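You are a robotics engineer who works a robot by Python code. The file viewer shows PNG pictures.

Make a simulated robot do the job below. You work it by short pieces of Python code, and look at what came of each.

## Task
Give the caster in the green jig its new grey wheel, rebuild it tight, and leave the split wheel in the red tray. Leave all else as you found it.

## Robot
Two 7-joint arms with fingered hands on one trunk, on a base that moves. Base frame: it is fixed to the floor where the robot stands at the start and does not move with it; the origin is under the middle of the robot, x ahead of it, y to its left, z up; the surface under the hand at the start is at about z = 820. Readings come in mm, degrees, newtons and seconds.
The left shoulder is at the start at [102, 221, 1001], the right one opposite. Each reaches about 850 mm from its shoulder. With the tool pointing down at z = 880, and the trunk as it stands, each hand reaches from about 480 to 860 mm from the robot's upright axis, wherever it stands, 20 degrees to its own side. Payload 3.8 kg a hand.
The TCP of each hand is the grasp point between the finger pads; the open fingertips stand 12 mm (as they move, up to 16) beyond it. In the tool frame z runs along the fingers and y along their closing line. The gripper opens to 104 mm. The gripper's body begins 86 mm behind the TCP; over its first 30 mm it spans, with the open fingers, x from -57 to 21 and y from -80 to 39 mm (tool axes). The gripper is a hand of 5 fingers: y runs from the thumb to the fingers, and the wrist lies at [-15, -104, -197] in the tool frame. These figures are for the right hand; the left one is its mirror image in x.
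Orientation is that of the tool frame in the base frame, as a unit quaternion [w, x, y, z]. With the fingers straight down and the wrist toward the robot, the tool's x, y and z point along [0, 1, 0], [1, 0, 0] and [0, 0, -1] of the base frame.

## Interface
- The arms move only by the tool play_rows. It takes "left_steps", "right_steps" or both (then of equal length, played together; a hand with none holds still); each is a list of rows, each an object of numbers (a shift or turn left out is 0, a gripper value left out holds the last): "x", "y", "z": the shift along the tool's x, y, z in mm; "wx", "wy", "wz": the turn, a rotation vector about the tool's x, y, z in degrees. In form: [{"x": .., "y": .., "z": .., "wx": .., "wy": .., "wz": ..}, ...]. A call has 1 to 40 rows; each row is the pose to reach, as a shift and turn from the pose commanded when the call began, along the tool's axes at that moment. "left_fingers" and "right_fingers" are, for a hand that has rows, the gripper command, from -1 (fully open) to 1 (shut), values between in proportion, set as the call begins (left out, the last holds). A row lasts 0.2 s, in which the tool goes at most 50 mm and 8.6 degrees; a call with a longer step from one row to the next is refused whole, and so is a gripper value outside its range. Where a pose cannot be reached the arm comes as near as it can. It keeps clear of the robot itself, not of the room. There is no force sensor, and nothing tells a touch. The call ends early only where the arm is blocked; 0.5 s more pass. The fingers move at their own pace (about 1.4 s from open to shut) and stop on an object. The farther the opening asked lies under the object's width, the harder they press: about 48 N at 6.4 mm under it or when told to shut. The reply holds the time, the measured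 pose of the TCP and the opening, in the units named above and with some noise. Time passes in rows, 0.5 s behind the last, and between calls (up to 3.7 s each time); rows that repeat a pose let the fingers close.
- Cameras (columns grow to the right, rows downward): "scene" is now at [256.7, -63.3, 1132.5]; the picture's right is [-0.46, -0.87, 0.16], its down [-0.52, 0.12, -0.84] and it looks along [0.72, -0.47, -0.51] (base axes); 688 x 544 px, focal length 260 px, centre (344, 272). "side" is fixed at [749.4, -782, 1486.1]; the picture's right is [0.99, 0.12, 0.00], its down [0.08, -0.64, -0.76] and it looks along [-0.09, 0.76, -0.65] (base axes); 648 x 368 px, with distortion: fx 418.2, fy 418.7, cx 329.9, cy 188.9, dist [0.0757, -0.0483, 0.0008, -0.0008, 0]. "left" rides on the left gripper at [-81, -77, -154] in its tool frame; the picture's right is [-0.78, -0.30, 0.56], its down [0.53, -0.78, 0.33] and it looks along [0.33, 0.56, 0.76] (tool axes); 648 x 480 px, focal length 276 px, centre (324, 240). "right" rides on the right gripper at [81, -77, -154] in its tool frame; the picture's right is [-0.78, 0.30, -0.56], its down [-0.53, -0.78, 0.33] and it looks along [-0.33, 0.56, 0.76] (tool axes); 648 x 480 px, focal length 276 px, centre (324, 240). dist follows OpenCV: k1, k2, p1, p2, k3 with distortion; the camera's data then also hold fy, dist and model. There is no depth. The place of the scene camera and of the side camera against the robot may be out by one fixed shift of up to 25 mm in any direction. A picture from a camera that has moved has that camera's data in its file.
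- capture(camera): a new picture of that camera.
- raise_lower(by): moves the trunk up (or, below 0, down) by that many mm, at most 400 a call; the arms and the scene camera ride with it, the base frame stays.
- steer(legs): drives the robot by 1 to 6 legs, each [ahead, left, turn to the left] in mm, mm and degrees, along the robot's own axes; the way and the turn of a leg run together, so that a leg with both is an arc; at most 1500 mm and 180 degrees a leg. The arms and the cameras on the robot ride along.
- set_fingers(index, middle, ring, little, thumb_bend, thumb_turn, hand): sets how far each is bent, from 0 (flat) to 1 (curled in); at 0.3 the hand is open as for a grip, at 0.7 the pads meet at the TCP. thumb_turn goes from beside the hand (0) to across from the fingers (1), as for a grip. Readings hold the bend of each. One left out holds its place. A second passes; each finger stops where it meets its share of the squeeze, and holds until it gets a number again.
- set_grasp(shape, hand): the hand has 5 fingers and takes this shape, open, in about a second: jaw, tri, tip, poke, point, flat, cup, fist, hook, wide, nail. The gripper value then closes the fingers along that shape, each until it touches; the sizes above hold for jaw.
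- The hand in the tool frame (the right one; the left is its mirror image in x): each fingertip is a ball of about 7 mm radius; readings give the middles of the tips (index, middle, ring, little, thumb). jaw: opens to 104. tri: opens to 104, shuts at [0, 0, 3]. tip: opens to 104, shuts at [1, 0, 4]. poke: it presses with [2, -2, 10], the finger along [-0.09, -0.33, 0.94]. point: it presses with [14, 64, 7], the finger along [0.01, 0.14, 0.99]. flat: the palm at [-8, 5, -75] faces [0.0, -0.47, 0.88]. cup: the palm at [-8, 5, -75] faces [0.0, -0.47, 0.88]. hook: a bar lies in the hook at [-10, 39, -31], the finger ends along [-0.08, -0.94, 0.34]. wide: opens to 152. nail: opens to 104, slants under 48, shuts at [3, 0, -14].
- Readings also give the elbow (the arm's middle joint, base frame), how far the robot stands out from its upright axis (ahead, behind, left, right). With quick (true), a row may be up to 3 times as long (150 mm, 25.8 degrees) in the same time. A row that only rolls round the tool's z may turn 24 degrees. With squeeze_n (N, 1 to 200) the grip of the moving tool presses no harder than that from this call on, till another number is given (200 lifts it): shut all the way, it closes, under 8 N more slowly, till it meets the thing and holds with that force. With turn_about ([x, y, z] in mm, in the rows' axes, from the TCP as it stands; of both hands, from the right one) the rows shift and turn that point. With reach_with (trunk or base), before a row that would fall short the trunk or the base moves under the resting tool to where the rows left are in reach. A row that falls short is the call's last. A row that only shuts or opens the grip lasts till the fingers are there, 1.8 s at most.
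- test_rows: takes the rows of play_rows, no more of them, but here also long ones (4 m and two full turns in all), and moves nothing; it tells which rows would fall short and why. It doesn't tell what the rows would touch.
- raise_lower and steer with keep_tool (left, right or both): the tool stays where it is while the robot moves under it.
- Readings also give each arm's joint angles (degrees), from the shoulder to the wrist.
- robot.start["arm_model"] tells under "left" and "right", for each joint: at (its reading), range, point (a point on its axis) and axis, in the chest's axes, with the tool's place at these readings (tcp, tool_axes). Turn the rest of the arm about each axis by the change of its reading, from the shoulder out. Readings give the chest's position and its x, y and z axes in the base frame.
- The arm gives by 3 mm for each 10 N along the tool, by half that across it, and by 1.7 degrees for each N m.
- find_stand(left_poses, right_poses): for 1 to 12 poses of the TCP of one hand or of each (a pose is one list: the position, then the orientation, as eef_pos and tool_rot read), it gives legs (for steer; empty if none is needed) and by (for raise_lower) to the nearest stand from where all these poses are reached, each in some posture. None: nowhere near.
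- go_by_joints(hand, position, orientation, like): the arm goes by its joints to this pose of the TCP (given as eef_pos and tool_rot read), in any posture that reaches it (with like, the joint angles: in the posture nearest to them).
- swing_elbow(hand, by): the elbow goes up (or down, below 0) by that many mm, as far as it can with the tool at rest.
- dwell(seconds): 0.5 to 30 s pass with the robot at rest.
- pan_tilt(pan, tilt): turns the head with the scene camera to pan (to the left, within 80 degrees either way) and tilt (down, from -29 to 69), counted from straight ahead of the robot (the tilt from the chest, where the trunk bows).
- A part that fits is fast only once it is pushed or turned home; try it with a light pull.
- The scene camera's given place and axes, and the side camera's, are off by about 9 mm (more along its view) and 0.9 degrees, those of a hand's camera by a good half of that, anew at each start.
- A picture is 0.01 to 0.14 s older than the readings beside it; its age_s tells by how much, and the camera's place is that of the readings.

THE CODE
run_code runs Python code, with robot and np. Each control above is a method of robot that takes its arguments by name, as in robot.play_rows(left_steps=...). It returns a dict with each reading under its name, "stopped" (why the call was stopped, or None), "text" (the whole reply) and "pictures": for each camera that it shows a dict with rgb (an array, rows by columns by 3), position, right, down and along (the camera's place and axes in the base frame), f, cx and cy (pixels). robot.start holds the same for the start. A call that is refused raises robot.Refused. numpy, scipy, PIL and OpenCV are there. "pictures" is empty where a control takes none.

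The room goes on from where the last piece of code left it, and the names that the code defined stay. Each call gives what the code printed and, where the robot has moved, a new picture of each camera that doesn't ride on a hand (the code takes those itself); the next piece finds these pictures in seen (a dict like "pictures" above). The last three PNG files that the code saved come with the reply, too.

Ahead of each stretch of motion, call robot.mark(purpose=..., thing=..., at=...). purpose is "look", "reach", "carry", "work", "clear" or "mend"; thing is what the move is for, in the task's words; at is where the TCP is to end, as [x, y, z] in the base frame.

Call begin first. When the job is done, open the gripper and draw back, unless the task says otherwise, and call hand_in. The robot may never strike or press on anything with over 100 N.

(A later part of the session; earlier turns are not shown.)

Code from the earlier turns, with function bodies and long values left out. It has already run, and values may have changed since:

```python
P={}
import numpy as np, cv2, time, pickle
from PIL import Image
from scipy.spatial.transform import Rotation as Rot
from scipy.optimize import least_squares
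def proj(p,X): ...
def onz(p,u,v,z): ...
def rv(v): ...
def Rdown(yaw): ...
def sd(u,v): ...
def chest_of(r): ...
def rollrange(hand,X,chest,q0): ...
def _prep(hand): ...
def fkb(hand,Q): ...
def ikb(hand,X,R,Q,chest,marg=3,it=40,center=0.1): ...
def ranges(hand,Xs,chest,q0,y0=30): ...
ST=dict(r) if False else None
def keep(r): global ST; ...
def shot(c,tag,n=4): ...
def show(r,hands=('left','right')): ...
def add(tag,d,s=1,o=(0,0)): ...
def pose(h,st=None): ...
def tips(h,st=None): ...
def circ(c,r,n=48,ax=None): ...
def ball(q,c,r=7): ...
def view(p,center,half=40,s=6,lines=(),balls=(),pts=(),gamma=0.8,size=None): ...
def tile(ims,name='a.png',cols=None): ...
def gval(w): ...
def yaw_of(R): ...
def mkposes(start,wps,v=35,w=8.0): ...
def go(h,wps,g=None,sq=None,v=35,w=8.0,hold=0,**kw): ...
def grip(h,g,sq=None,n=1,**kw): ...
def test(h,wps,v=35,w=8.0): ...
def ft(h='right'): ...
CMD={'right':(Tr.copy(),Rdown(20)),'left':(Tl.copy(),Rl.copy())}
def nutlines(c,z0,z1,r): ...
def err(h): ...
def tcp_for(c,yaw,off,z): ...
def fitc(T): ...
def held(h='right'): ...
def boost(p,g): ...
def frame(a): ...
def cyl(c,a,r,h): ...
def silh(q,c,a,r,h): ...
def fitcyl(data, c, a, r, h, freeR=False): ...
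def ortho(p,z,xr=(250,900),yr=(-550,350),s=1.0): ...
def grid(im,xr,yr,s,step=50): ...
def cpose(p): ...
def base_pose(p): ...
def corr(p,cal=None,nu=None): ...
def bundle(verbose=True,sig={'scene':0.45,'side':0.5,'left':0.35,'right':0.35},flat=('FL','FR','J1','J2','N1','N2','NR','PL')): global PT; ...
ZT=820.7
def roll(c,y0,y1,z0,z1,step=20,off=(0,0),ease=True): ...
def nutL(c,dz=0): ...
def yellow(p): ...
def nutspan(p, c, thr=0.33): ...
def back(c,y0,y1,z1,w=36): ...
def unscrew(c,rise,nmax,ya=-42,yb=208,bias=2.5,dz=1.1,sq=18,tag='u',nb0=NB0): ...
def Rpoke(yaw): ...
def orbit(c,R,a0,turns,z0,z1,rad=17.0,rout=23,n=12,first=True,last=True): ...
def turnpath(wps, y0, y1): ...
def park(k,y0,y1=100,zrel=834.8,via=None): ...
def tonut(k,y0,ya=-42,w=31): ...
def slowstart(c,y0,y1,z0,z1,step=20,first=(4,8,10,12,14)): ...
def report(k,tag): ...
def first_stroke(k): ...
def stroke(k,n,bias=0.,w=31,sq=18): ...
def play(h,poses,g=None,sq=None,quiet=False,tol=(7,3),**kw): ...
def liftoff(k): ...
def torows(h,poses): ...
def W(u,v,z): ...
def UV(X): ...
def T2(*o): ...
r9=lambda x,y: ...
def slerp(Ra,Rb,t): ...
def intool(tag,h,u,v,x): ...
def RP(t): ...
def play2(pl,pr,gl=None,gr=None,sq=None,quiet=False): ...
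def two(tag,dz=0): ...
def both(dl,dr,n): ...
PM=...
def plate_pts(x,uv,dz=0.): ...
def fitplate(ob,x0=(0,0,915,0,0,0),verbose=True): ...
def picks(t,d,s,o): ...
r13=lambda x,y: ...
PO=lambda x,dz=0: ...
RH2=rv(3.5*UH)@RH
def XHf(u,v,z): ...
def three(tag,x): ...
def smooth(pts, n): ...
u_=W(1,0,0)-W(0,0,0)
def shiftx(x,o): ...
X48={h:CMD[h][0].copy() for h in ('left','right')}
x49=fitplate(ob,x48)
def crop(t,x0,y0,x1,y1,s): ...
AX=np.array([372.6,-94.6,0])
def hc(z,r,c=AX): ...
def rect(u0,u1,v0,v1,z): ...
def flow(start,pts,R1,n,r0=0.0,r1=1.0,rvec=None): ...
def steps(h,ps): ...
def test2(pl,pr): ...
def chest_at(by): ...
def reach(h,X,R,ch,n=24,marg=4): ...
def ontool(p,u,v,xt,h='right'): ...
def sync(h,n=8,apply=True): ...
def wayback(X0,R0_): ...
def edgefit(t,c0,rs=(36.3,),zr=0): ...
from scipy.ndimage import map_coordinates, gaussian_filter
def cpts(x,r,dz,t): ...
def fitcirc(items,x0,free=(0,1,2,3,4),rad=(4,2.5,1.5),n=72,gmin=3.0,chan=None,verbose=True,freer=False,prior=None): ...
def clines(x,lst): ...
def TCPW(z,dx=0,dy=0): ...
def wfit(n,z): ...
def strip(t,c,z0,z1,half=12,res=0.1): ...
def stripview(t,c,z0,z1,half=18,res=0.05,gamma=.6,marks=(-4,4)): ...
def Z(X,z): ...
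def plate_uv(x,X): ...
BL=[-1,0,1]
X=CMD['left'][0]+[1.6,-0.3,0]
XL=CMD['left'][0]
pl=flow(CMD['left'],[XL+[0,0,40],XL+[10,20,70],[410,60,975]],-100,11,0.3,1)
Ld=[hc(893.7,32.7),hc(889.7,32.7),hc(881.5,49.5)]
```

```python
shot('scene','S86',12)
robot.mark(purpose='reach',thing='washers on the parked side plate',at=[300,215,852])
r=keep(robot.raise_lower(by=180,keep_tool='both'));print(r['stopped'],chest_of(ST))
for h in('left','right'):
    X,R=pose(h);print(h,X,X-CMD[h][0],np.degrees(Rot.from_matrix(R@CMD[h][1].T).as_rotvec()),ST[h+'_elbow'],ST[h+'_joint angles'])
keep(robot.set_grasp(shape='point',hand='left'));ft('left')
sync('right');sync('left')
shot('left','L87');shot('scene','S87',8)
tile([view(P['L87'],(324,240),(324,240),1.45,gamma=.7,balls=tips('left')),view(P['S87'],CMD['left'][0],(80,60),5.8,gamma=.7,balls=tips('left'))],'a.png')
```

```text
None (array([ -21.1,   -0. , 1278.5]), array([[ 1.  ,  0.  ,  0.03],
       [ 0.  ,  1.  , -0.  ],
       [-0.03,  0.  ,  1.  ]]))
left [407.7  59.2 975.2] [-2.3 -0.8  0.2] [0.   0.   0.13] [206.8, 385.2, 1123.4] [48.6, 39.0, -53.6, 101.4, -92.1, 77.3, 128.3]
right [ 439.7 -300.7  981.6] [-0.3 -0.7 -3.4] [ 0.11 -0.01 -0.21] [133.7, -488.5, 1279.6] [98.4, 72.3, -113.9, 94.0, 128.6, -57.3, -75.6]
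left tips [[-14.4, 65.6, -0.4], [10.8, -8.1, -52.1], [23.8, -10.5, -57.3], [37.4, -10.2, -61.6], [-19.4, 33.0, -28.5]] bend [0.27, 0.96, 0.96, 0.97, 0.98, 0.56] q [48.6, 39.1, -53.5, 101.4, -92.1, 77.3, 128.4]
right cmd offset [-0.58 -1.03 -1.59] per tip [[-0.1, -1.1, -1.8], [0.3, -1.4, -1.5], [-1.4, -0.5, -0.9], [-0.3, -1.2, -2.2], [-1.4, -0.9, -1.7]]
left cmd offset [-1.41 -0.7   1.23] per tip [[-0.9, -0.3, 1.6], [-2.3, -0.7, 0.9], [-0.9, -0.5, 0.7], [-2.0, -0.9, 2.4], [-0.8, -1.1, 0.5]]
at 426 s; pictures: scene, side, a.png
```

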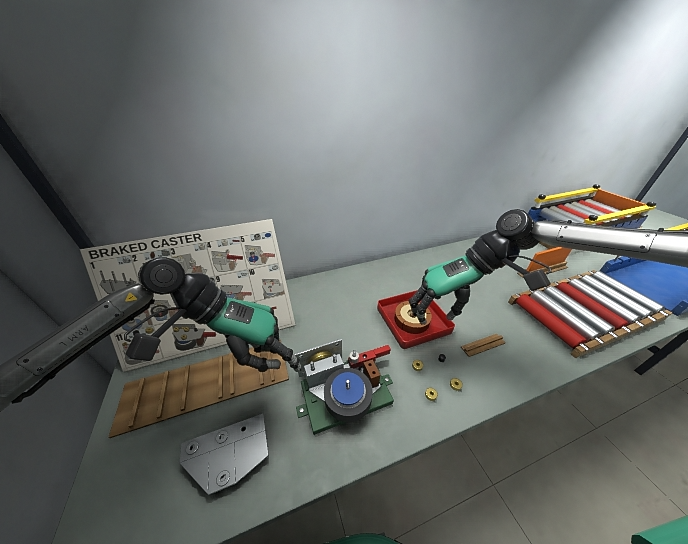

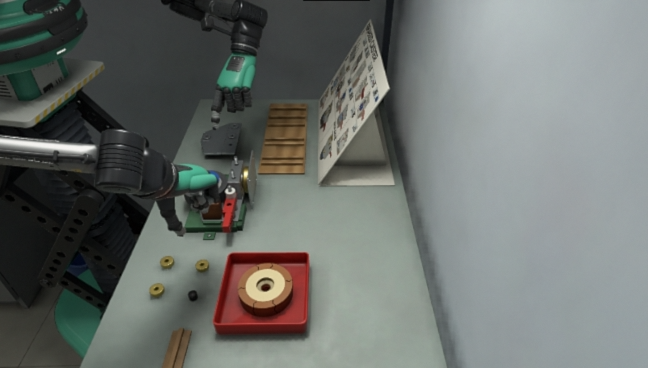

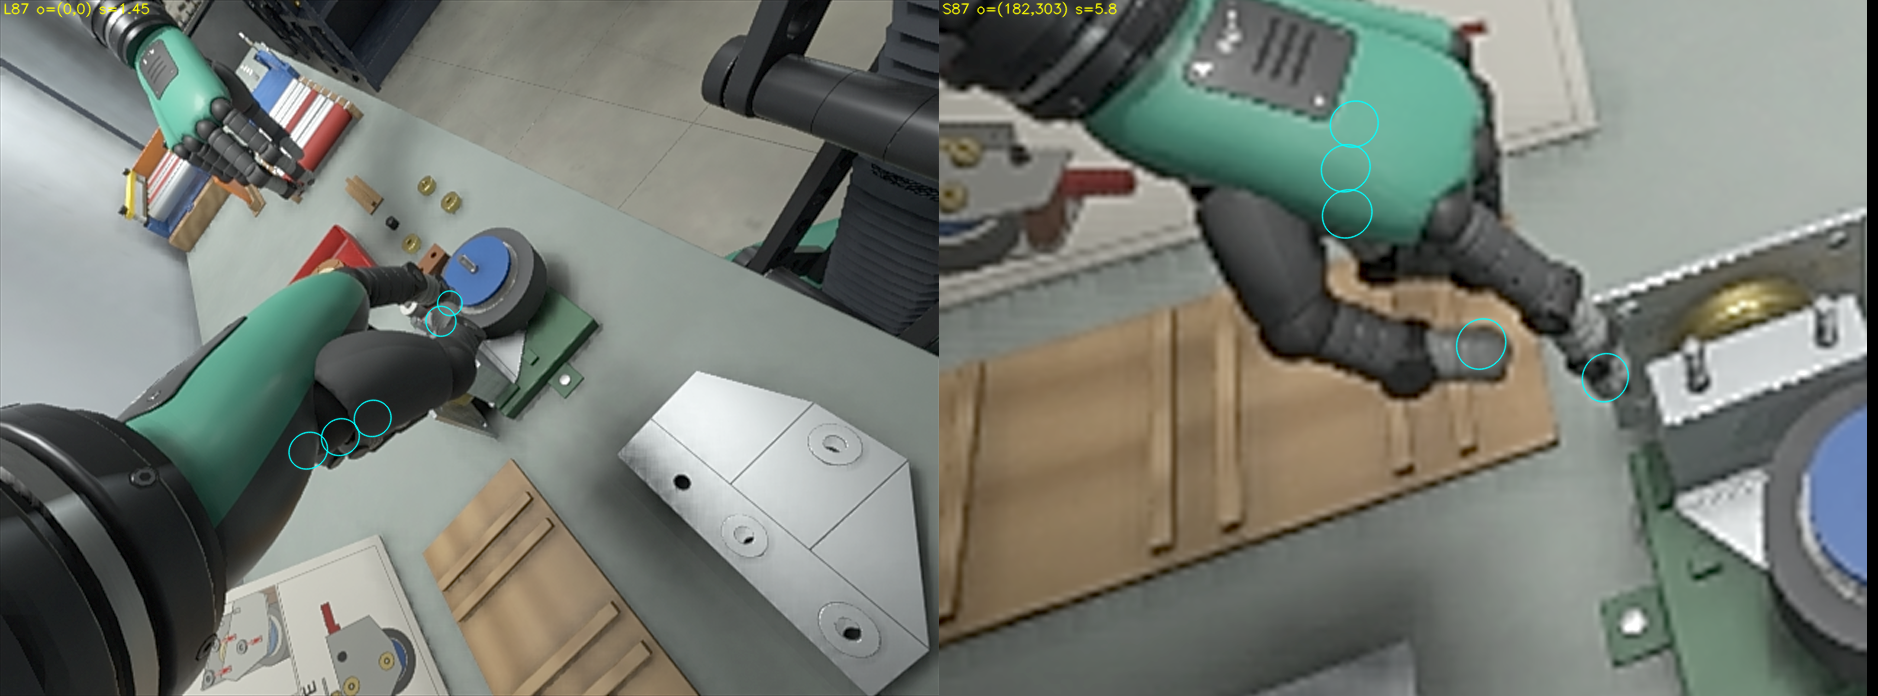

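```python
src='''
def portho(t,x,u0,u1,v0,v1,res=0.1,dz=0.0):
    us=np.arange(u0,u1,res)+res/2;vs=np.arange(v1,v0,-res)-res/2;U,V=np.meshgrid(us,vs)
    X=plate_pts(x,np.c_[U.ravel(),V.ravel()],dz);p=(proj(corr(P[t]),X)-0.5).astype(np.float32).reshape(*U.shape,2)
    return cv2.remap(P[t]['rgb'],p[...,0],p[...,1],cv2.INTER_CUBIC)
def stretch(im,lo=1,hi=99):
    a,b=np.percentile(im,[lo,hi]);return np.ascontiguousarray(np.clip((im.astype(float)-a)/(b-a)*235+10,0,255).astype(np.uint8))
def wview(t,x,k,half=17,res=0.055,off=None,dz=2.0,R=11.0):
    c=np.array(PM[k],float);im=stretch(portho(t,x,c[0]-half,c[0]+half,c[1]-half,c[1]+half,res,dz))
    def dash(cc,r,col):
        for a in range(0,360,15):
            p=[(int(round(((cc[0]+r*np.cos(b)+half)/res-.5)*16)),int(round(((half-cc[1]-r*np.sin(b))/res-.5)*16))) for b in np.radians([a,a+4])];cv2.line(im,p[0],p[1],col,1,cv2.LINE_AA,4)
    dash((0,0),4.4,(255,0,255));dash((0,0),R,(255,0,255))
    if off is not None:dash(off,4.4,(0,255,255));dash(off,R,(0,255,255))
    cv2.putText(im,t+' '+k,(3,13),0,0.45,(255,255,0),1,cv2.LINE_AA);return im
SEAM=[((-21.9,-15),(-21.9,42)),((21.9,-15),(21.9,42)),((-66,45.5),(76,45.5))]
def seamfit(tags,x0,free=(0,1,5),rads=(3,2,1.5),edges=True,verbose=True,prior=None,extra=None):
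    x=np.array(x0,float);free=list(free);G={t:gaussian_filter(P[t]['rgb'].astype(float).mean(2),0.5) for t in tags};Q={t:corr(P[t]) for t in tags}
    ks=('FL','FR','NR','N1','N2','PL');segs=[(a,b,'s') for a,b in SEAM]+([(PM[a],PM[b],'e') for a,b in zip(ks,ks[1:]+ks[:1])] if edges else [])
    for R_ in rads:
        E=[]
        for t in tags:
            for a,b,kind in segs:
                a,b=np.array(a,float),np.array(b,float);L=np.linalg.norm(b-a);uv=a+(b-a)*np.linspace(.08,.92,int(L/3))[:,None]
                if kind=='e':
                    out=np.array([-(b-a)[1],(b-a)[0]])/L;m=plate_pts(x,(a+b)/2)[0];o3=plate_pts(x,(a+b)/2+out)[0]-m
                    if o3@(Q[t]['position']-m)>0: continue
                p=proj(Q[t],plate_pts(x,uv));tg=proj(Q[t],plate_pts(x,uv+(b-a)/L))-p;nn=np.c_[tg[:,1],-tg[:,0]];nn/=np.linalg.norm(nn,axis=1)[:,None]
                s=np.arange(-R_-1.5,R_+1.51,.1);pp=p[:,None]+s[None,:,None]*nn[:,None];v=map_coordinates(G[t],[pp[...,1]-.5,pp[...,0]-.5],order=3,mode='nearest')
                g=np.minimum(v[:,:-30],v[:,30:])-v[:,15:-15] if kind=='s' else np.abs(v[:,10:-20]-v[:,20:-10])
                if kind=='s': g=np.where(g>0,(v[:,:-30]+v[:,30:])/2-v[:,15:-15],g)
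                k=g.argmax(1);H,Wd=G[t].shape;ok=(g.max(1)>3)&(k>0)&(k<g.shape[1]-1)&(p[:,0]>3)&(p[:,0]<Wd-3)&(p[:,1]>3)&(p[:,1]<H-3)
                if ok.sum():E.append((t,uv[ok],(p+s[15:-15][k][:,None]*nn)[ok],nn[ok]))
        def f(y):
            z=x.copy();z[free]=y;r=[((proj(Q[t],plate_pts(z,uv))-e)*nn).sum(1) for t,uv,e,nn in E]
            if prior is not None:r.append((z-prior[0])/np.array(prior[1]))
            return np.concatenate(r)
        s=least_squares(f,x[free],loss='cauchy',f_scale=0.3);x[free]=s.x
    if verbose:print('plate',tags,x.round(2),'n',[len(e[1]) for e in E],'med %.2f'%np.median(np.abs(s.fun)))
    return x
'''
open('lib10.py','w').write(src);exec(src)
xs={t:seamfit([t],x49,free=(0,1,2,3,4,5) if t[0]!='S' else (0,1,5),rads=(5,3,2,1.5)) for t in ('L87','R49','S86')}
tile([wview(t,xs[t],k) for t in ('L87','R49','S86') for k in ('hA','hB','hC')],'a.png',3)
```

```text
plate ['L87'] [-252.37  -46.96  844.3    -1.43    1.07    0.54] n [19, 19, 47, 50, 25, 20, 14, 27, 10] med 0.10
plate ['R49'] [-250.64  -46.65  844.76   -0.11    0.1     0.71] n [15, 19, 33, 1, 13, 18, 7] med 0.10
plate ['S86'] [-251.56  -46.36  842.98   -0.35   -0.19    0.42] n [17, 18, 47, 47, 27, 2] med 0.19
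at 426 s; pictures: a.png
```

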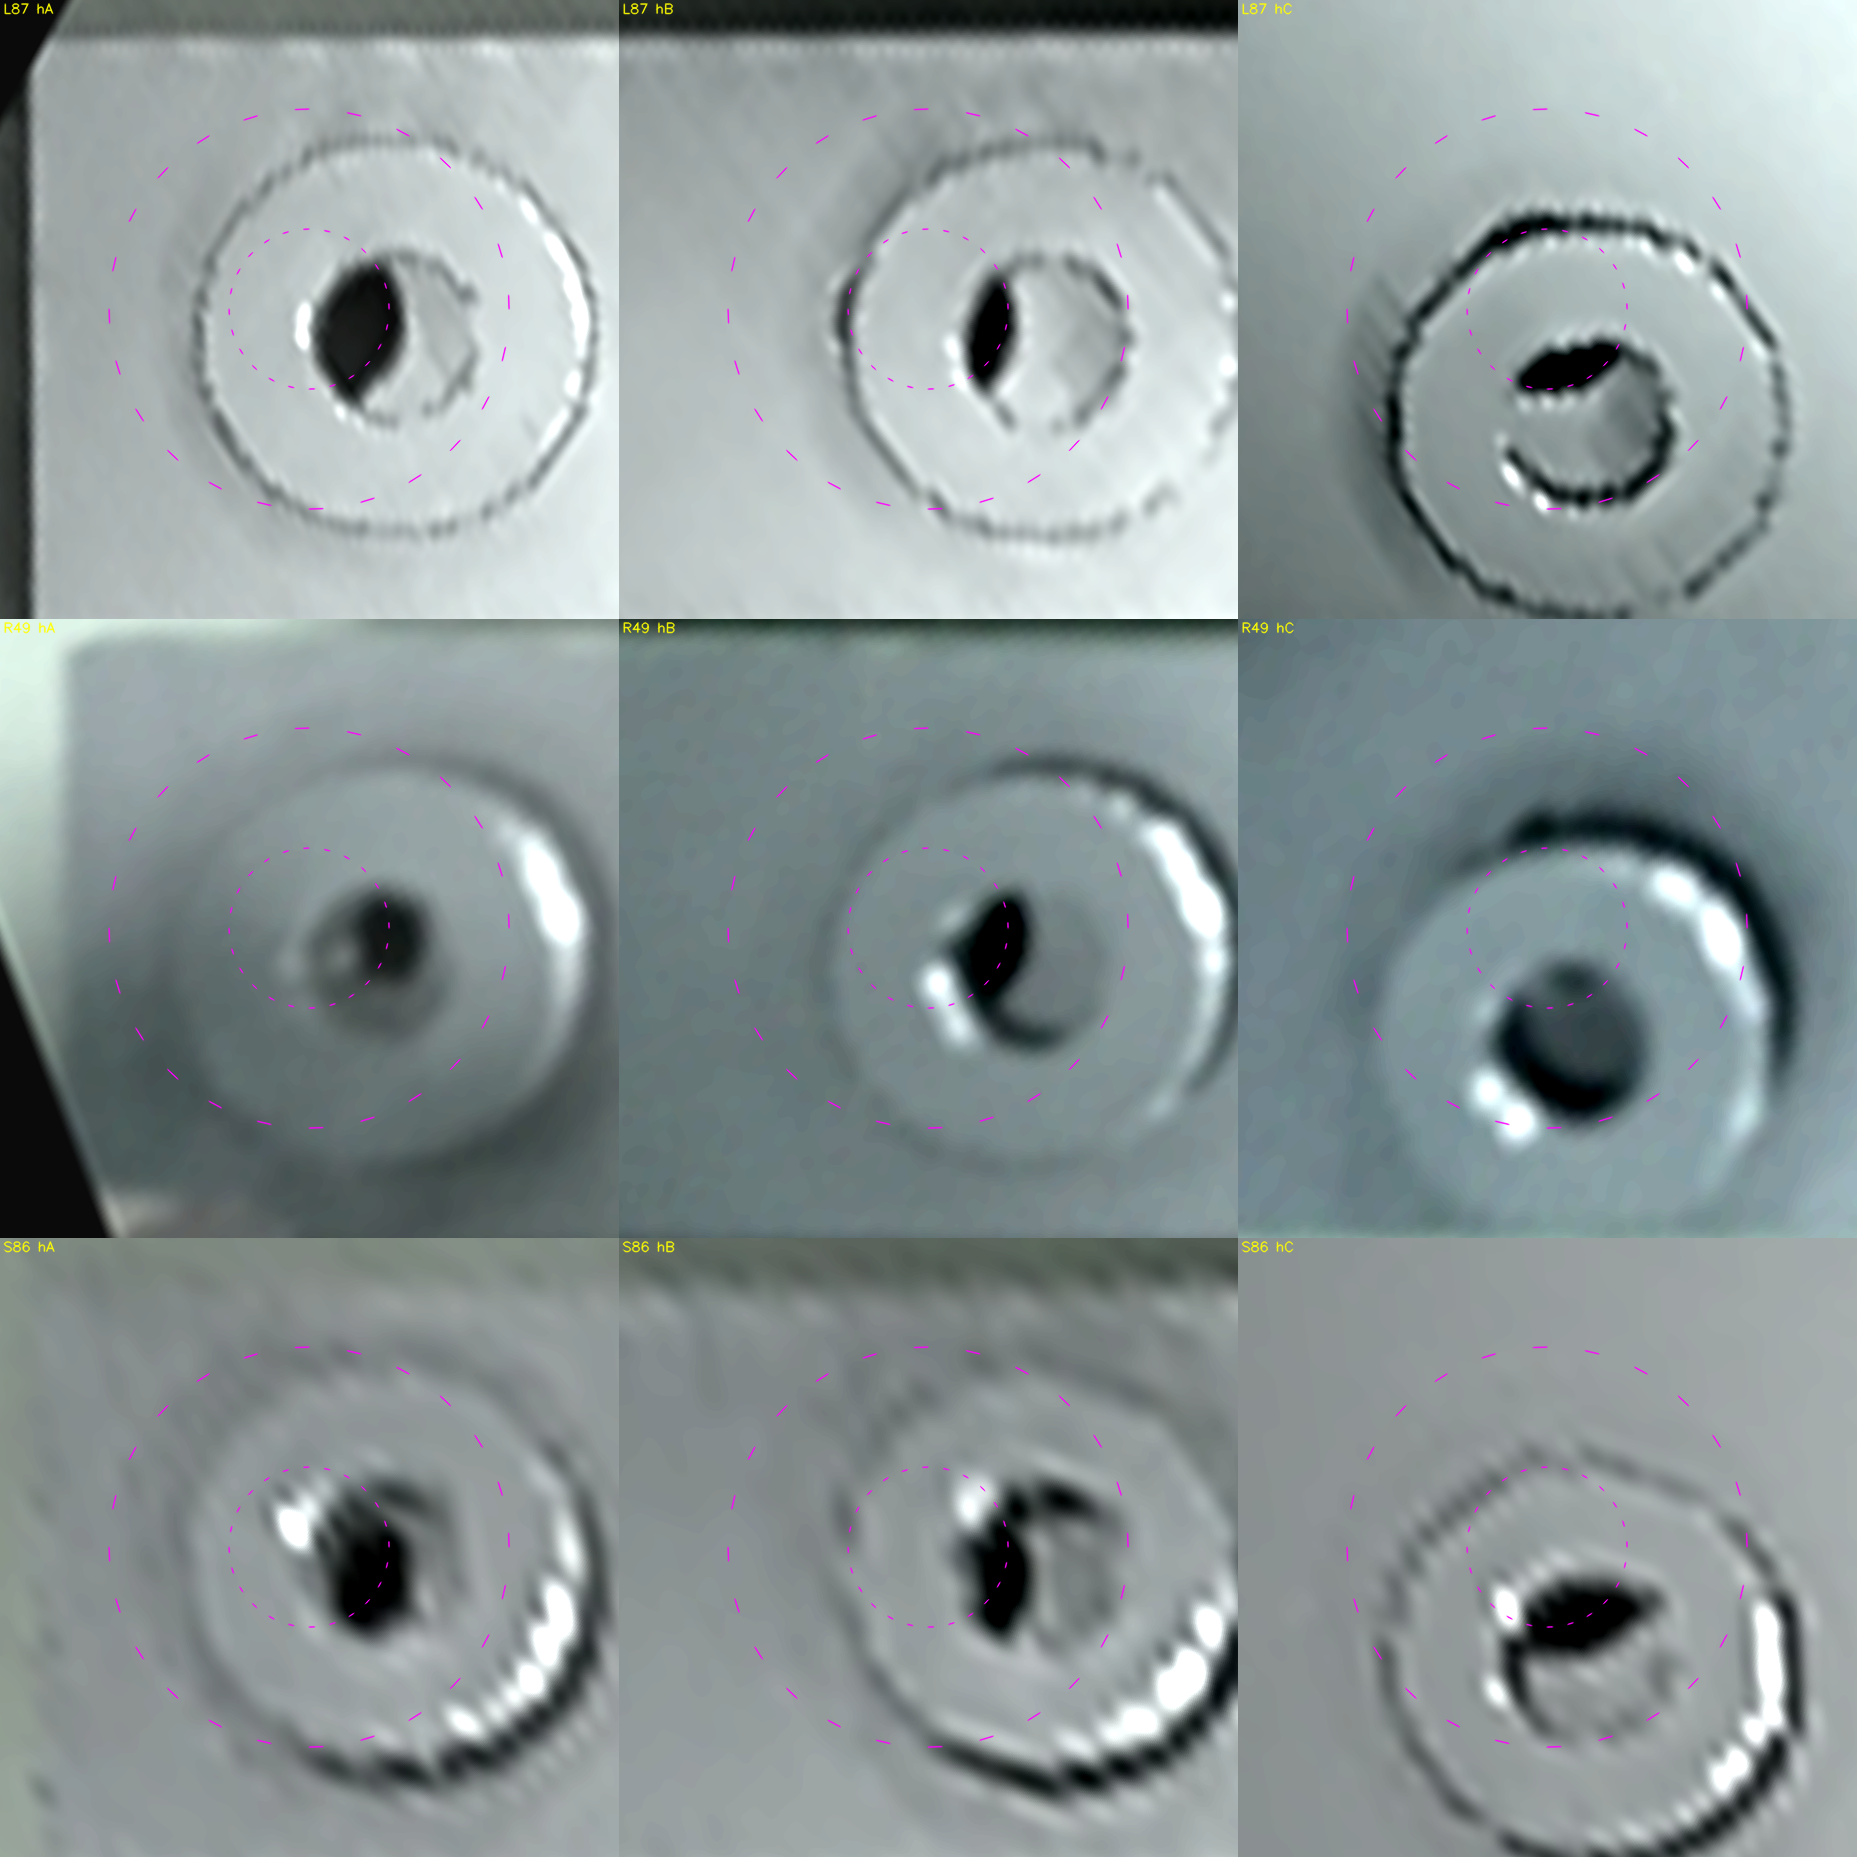

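```python
keep(robot.set_fingers(index=0.16,thumb_bend=0.59,thumb_turn=1.0,hand='left'));ft('left')
print(robot.test_rows(left_steps=[{'z':0.01}])['text'])
shot('left','L88');shot('scene','S88')
tile([view(P['L88'],(324,240),(120,110),4,gamma=.7,balls=tips('left')[[0,4]]),view(P['S88'],CMD['left'][0],(60,55),8,gamma=.7,balls=tips('left')[[0,4]])],'a.png')
print(P['R49']['st']['right_fingertips'],P['R49']['st']['right_bend'],P['R46']['st']['right_fingertips'],P['L49']['st']['left_fingertips'],P['L49']['st']['left_bend'],X48)
```

```text
left tips [[-8.4, 75.5, -6.6], [10.4, -6.4, -57.7], [24.8, -9.5, -62.1], [37.5, -10.1, -66.4], [-0.5, -21.5, 2.4]] bend [0.17, 1.0, 1.0, 1.0, 0.43, 1.0] q [48.6, 39.0, -53.6, 101.4, -92.1, 77.4, 128.4]
every row is in reach
left fingertips at the last pose, as now bent (base frame): [[388.0, -14.0, 982.0], [420.0, 64.0, 1034.0], [435.0, 65.0, 1039.0], [447.0, 63.0, 1043.0], [412.0, 81.0, 973.0]]
[[4.4, 9.2, 2.9], [-10.7, 11.4, 3.9], [-28.3, 11.9, 0.0], [-43.4, 27.9, -11.7], [-2.4, -39.9, 2.8]] [0.7, 0.67, 0.66, 0.56, 0.5, 1.0] [[5.2, 9.7, 3.2], [-10.7, 11.4, 3.9], [-29.6, 10.3, -1.4], [-43.4, 27.9, -11.7], [-2.4, -39.9, 2.8]] [[-6.5, 61.6, 1.4], [11.0, 46.2, 3.9], [27.9, 47.0, -0.4], [43.0, 42.6, -11.9], [-5.3, -22.3, 2.5]] [0.28, 0.4, 0.4, 0.44, 0.49, 0.98] {'left': array([314.18, 181.04, 848.62]), 'right': array([354.62,  95.91, 841.4 ])}
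at 427 s; pictures: scene, side, a.png
```

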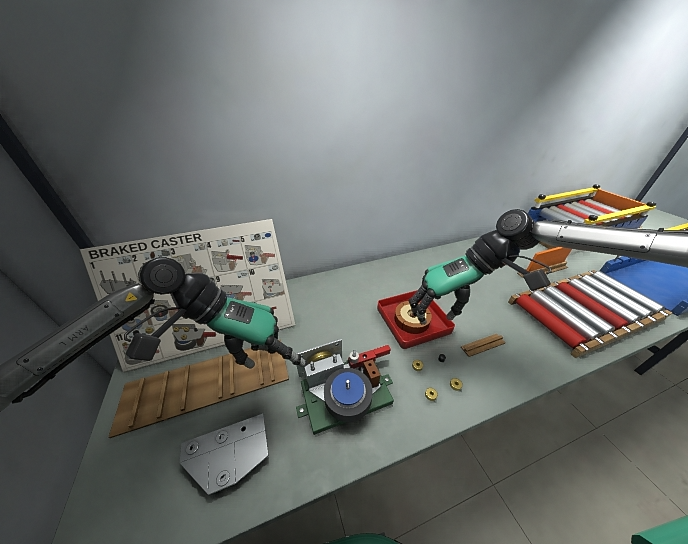

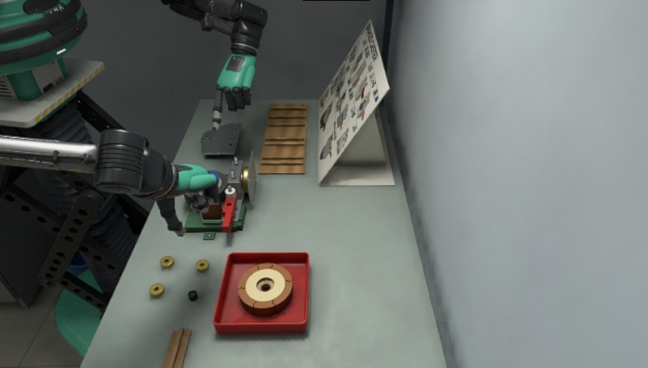

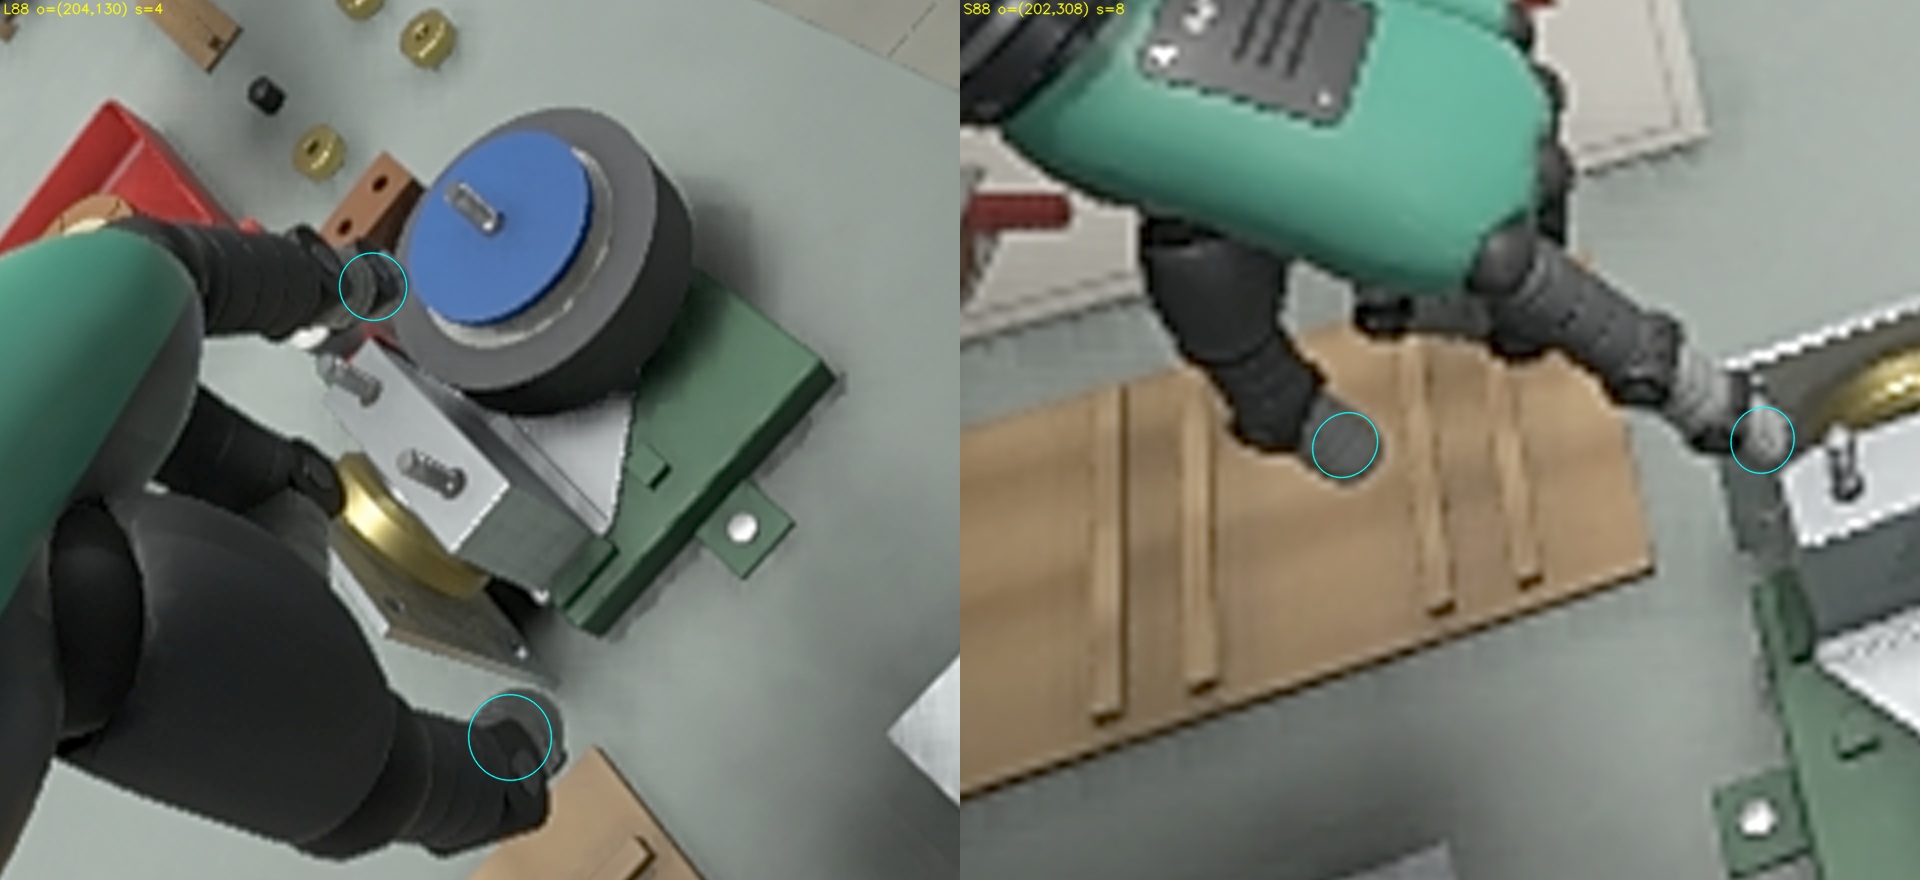

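```python
xp=np.array([-251.8,-46.7,843.7,0,0,0.55])
OFF={'hA':np.array([4.7,-1.55]),'hB':np.array([6.45,-1.7]),'hC':np.array([2.25,-5.95])}
RP=Rdown(-80)@rv([13,0,0]);TI=np.array([-8.4,76.5,-7.0])
def fing(uv,z): 
    p=plate_pts(xp,uv)[0];return np.array([p[0],p[1],z])-RP@TI
cC=np.array(PM['hC'])+OFF['hC']+[7.5,0]
XL,XR=CMD['left'][0],CMD['right'][0]
R49X=X48['right']+24*u_+[0,0,-0.8]
pl=flow(CMD['left'],[[340,170,965],fing(cC,920),fing(cC,866)],RP,20,0,0.8)
pr=flow(CMD['right'],[[400,-150,1010],[365,40,1000],R49X+[0,0,120],R49X+[0,0,55]],RH2,28,0,0.85)
print(steps('left',pl),steps('right',pr))
pl2=pl+[pl[-1]]*8
ex=[(fing(np.array(PM[k])+[7.5,0],852),RP) for k in ('hC','hB','hA')]
test2(pl2+ex,pr+[(R49X,RH2)]*3)
for i in range(0,28,3):print(i,pr[i][0].round(),(pr[i][0]+pr[i][1]@[-15,-104,-197]).round(),pl2[i][0].round(),(pl2[i][0]+pl2[i][1]@TI).round())
```

```text
(np.float64(23.3), np.float64(1.9)) (np.float64(30.2), np.float64(8.8))
every row is in reach
left fingertips at the last pose, as now bent (base frame): [[347.0, 206.0, 851.0], [352.0, 277.0, 920.0], [367.0, 282.0, 926.0], [379.0, 283.0, 930.0], [338.0, 304.0, 864.0]]
right fingertips at the last pose, as now bent (base frame): [[372.0, 53.0, 821.0], [354.0, 51.0, 820.0], [335.0, 41.0, 887.0], [324.0, 36.0, 893.0], [353.0, 98.0, 856.0]]
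0 [ 439. -299.  984.] [ 432. -404. 1181.] [408.  61. 976.] [387. -13. 982.]
3 [ 435. -285.  986.] [ 419. -389. 1183.] [399.  75. 975.] [383.  -1. 978.]
6 [ 426. -251.  992.] [ 399. -350. 1190.] [376. 110. 970.] [365.  34. 970.]
9 [ 412. -190. 1000.] [ 374. -279. 1201.] [338. 163. 960.] [334.  86. 955.]
12 [ 393. -109. 1005.] [ 350. -182. 1212.] [295. 203. 933.] [296. 127. 926.]
15 [ 376.  -20. 1002.] [ 335.  -79. 1214.] [282. 213. 894.] [287. 137. 884.]
18 [362.  53. 983.] [ 327.    5. 1198.] [281. 214. 878.] [286. 137. 868.]
21 [358.  70. 933.] [ 331.   29. 1151.] [281. 214. 876.] [286. 137. 866.]
24 [358.  72. 906.] [ 336.   33. 1125.] [281. 214. 876.] [286. 137. 866.]
27 [358.  72. 896.] [ 336.   33. 1114.] [281. 214. 876.] [286. 137. 866.]
at 427 s; pictures: scene, side
```

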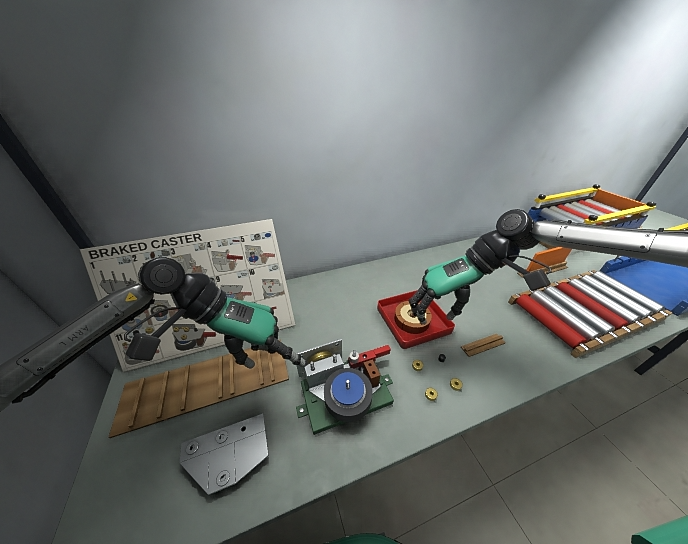

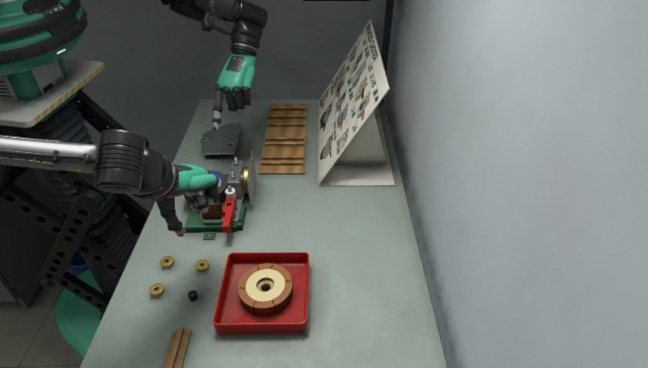

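```python
pr=flow(CMD['right'],[[400,-150,1010],[365,40,1000],R49X+[0,0,120],R49X+[0,0,50]],RH2,30,0,0.85)
pl=flow(CMD['left'],[[340,170,965],fing(cC,920),fing(cC,860)],RP,24,0,0.8)
robot.mark(purpose='reach',thing='washers on the parked side plate',at=[float(a) for a in fing(cC,852)])
play2(pl,pr,sq=200)
keep(robot.set_fingers(index=0.67,middle=0.67,ring=0.67,little=0.57,thumb_bend=0.45,hand='right'));ft('right');ft('left')
shot('left','L89');shot('right','R89');shot('scene','S89');shot('side','SD89')
print(tips('left')[[0,4]],ST['left_elbow'])
xl=seamfit(['L89'],xp,rads=(4,2.5,1.5));xr=seamfit(['R89'],xp,rads=(4,2.5,1.5))
tile([view(P['L89'],plate_pts(xp,(0,20))[0],(80,73),6,gamma=.7,balls=tips('left')[[0,4]],lines=[PO(xl)]),view(P['R89'],plate_pts(xp,(0,30))[0],(120,110),4,gamma=.7,balls=tips('left')[[0,4]],lines=[PO(xr)])],'a.png')
```

```text
left t 433.7 [280.7 214.9 869. ] err [-0.37  1.05 -1.39] [-0.19 -0.2  -0.32] w 84.3
right t 433.7 [358.1  73.2 890.9] err [0.03 1.04 0.3 ] [-0.01  0.15  0.13] w 45.1
right tips [[6.7, 10.2, 3.9], [-10.8, 10.8, 3.4], [-26.3, -1.4, -20.7], [-39.4, 7.0, -27.2], [-1.0, -40.3, 2.6]] bend [0.68, 0.67, 0.78, 0.75, 0.53, 1.0] q [87.3, 14.1, -113.3, 101.3, 76.6, -66.8, 172.3]
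left tips [[-8.4, 75.5, -6.6], [10.4, -6.4, -57.7], [24.8, -9.5, -62.1], [37.5, -10.1, -66.4], [-0.5, -21.5, 2.4]] bend [0.16, 1.0, 1.0, 1.0, 0.59, 1.0] q [23.1, 75.7, -54.8, 126.8, -107.1, 53.0, 143.9]
[[285.08 139.57 858.81]
 [276.58 236.11 871.51]] [71.0, 496.1, 1196.3]
plate ['L89'] [-253.16  -48.73  843.7     0.      0.      0.76] n [19, 11, 17, 4, 16] med 0.18
plate ['R89'] [-251.45  -46.92  843.7     0.      0.      0.67] n [11, 2, 38, 3, 24, 11] med 0.11
at 435 s; pictures: scene, side, a.png
```

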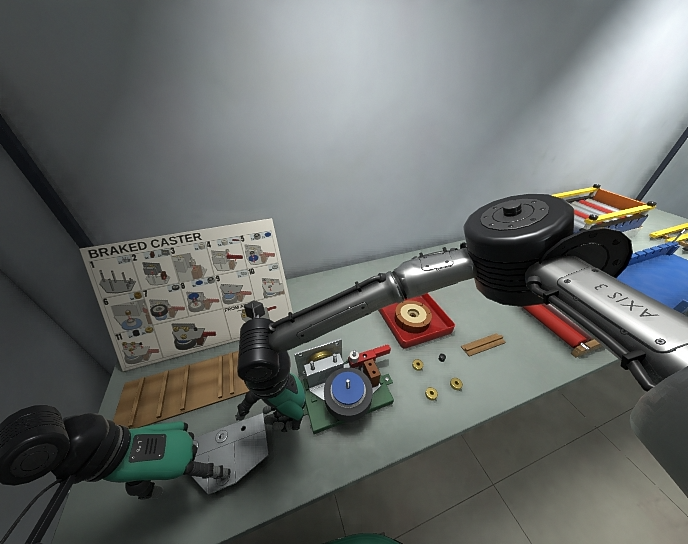

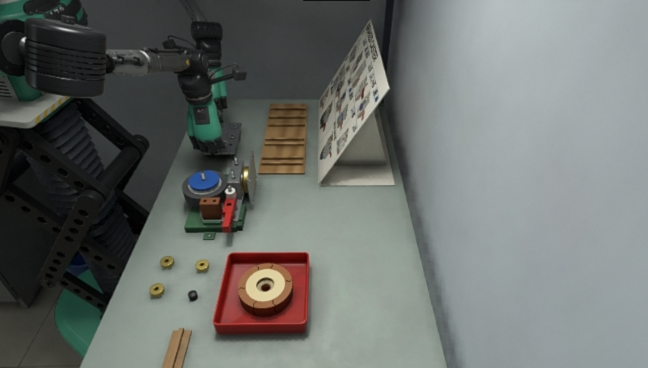

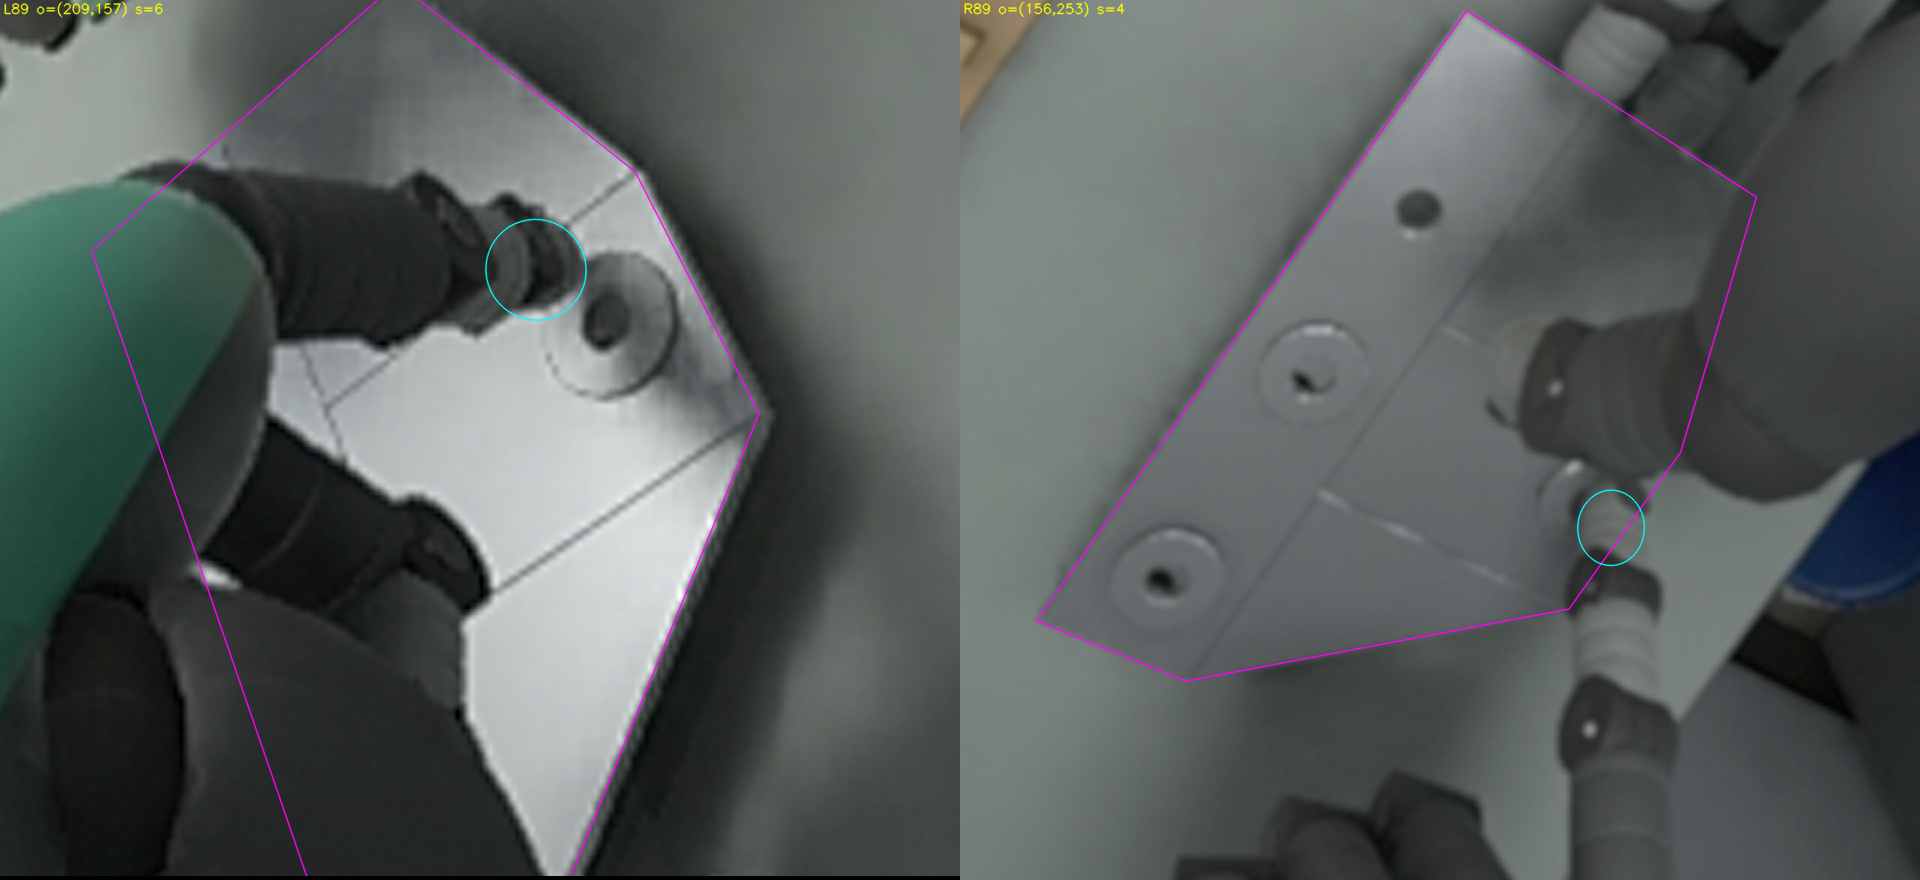

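```python
q=corr(P['S65'])
print([onz(q,u,v,ZT) for u,v in((113,372),(85,450),(57,535))])
q=corr(P['SD65']);print([onz(q,u,v,ZT) for u,v in((199,100),(300,100),(385,99))])
Image.fromarray((255*(np.hstack([P['S65']['rgb'][:,:344],P['S1']['rgb'][:,:344]])/255.)**.6).astype(np.uint8)).resize((1376,1088)).save('a.png')
Image.fromarray((255*(P['SD89']['rgb'][:150,100:420]/255.)**.6).astype(np.uint8)).resize((1280,600)).save('b.png')
Image.fromarray((255*(P['R89']['rgb']/255.)**.6).astype(np.uint8)).resize((1296,960)).save('c.png')
```

```text
[array([565.11, 445.57, 820.7 ]), array([393.01, 420.36, 820.7 ]), array([269.95, 398.56, 820.7 ])]
[array([168.04, 381.59, 820.7 ]), array([491.79, 426.14, 820.7 ]), array([767.36, 467.43, 820.7 ])]
at 435 s; pictures: a.png, b.png, c.png
```

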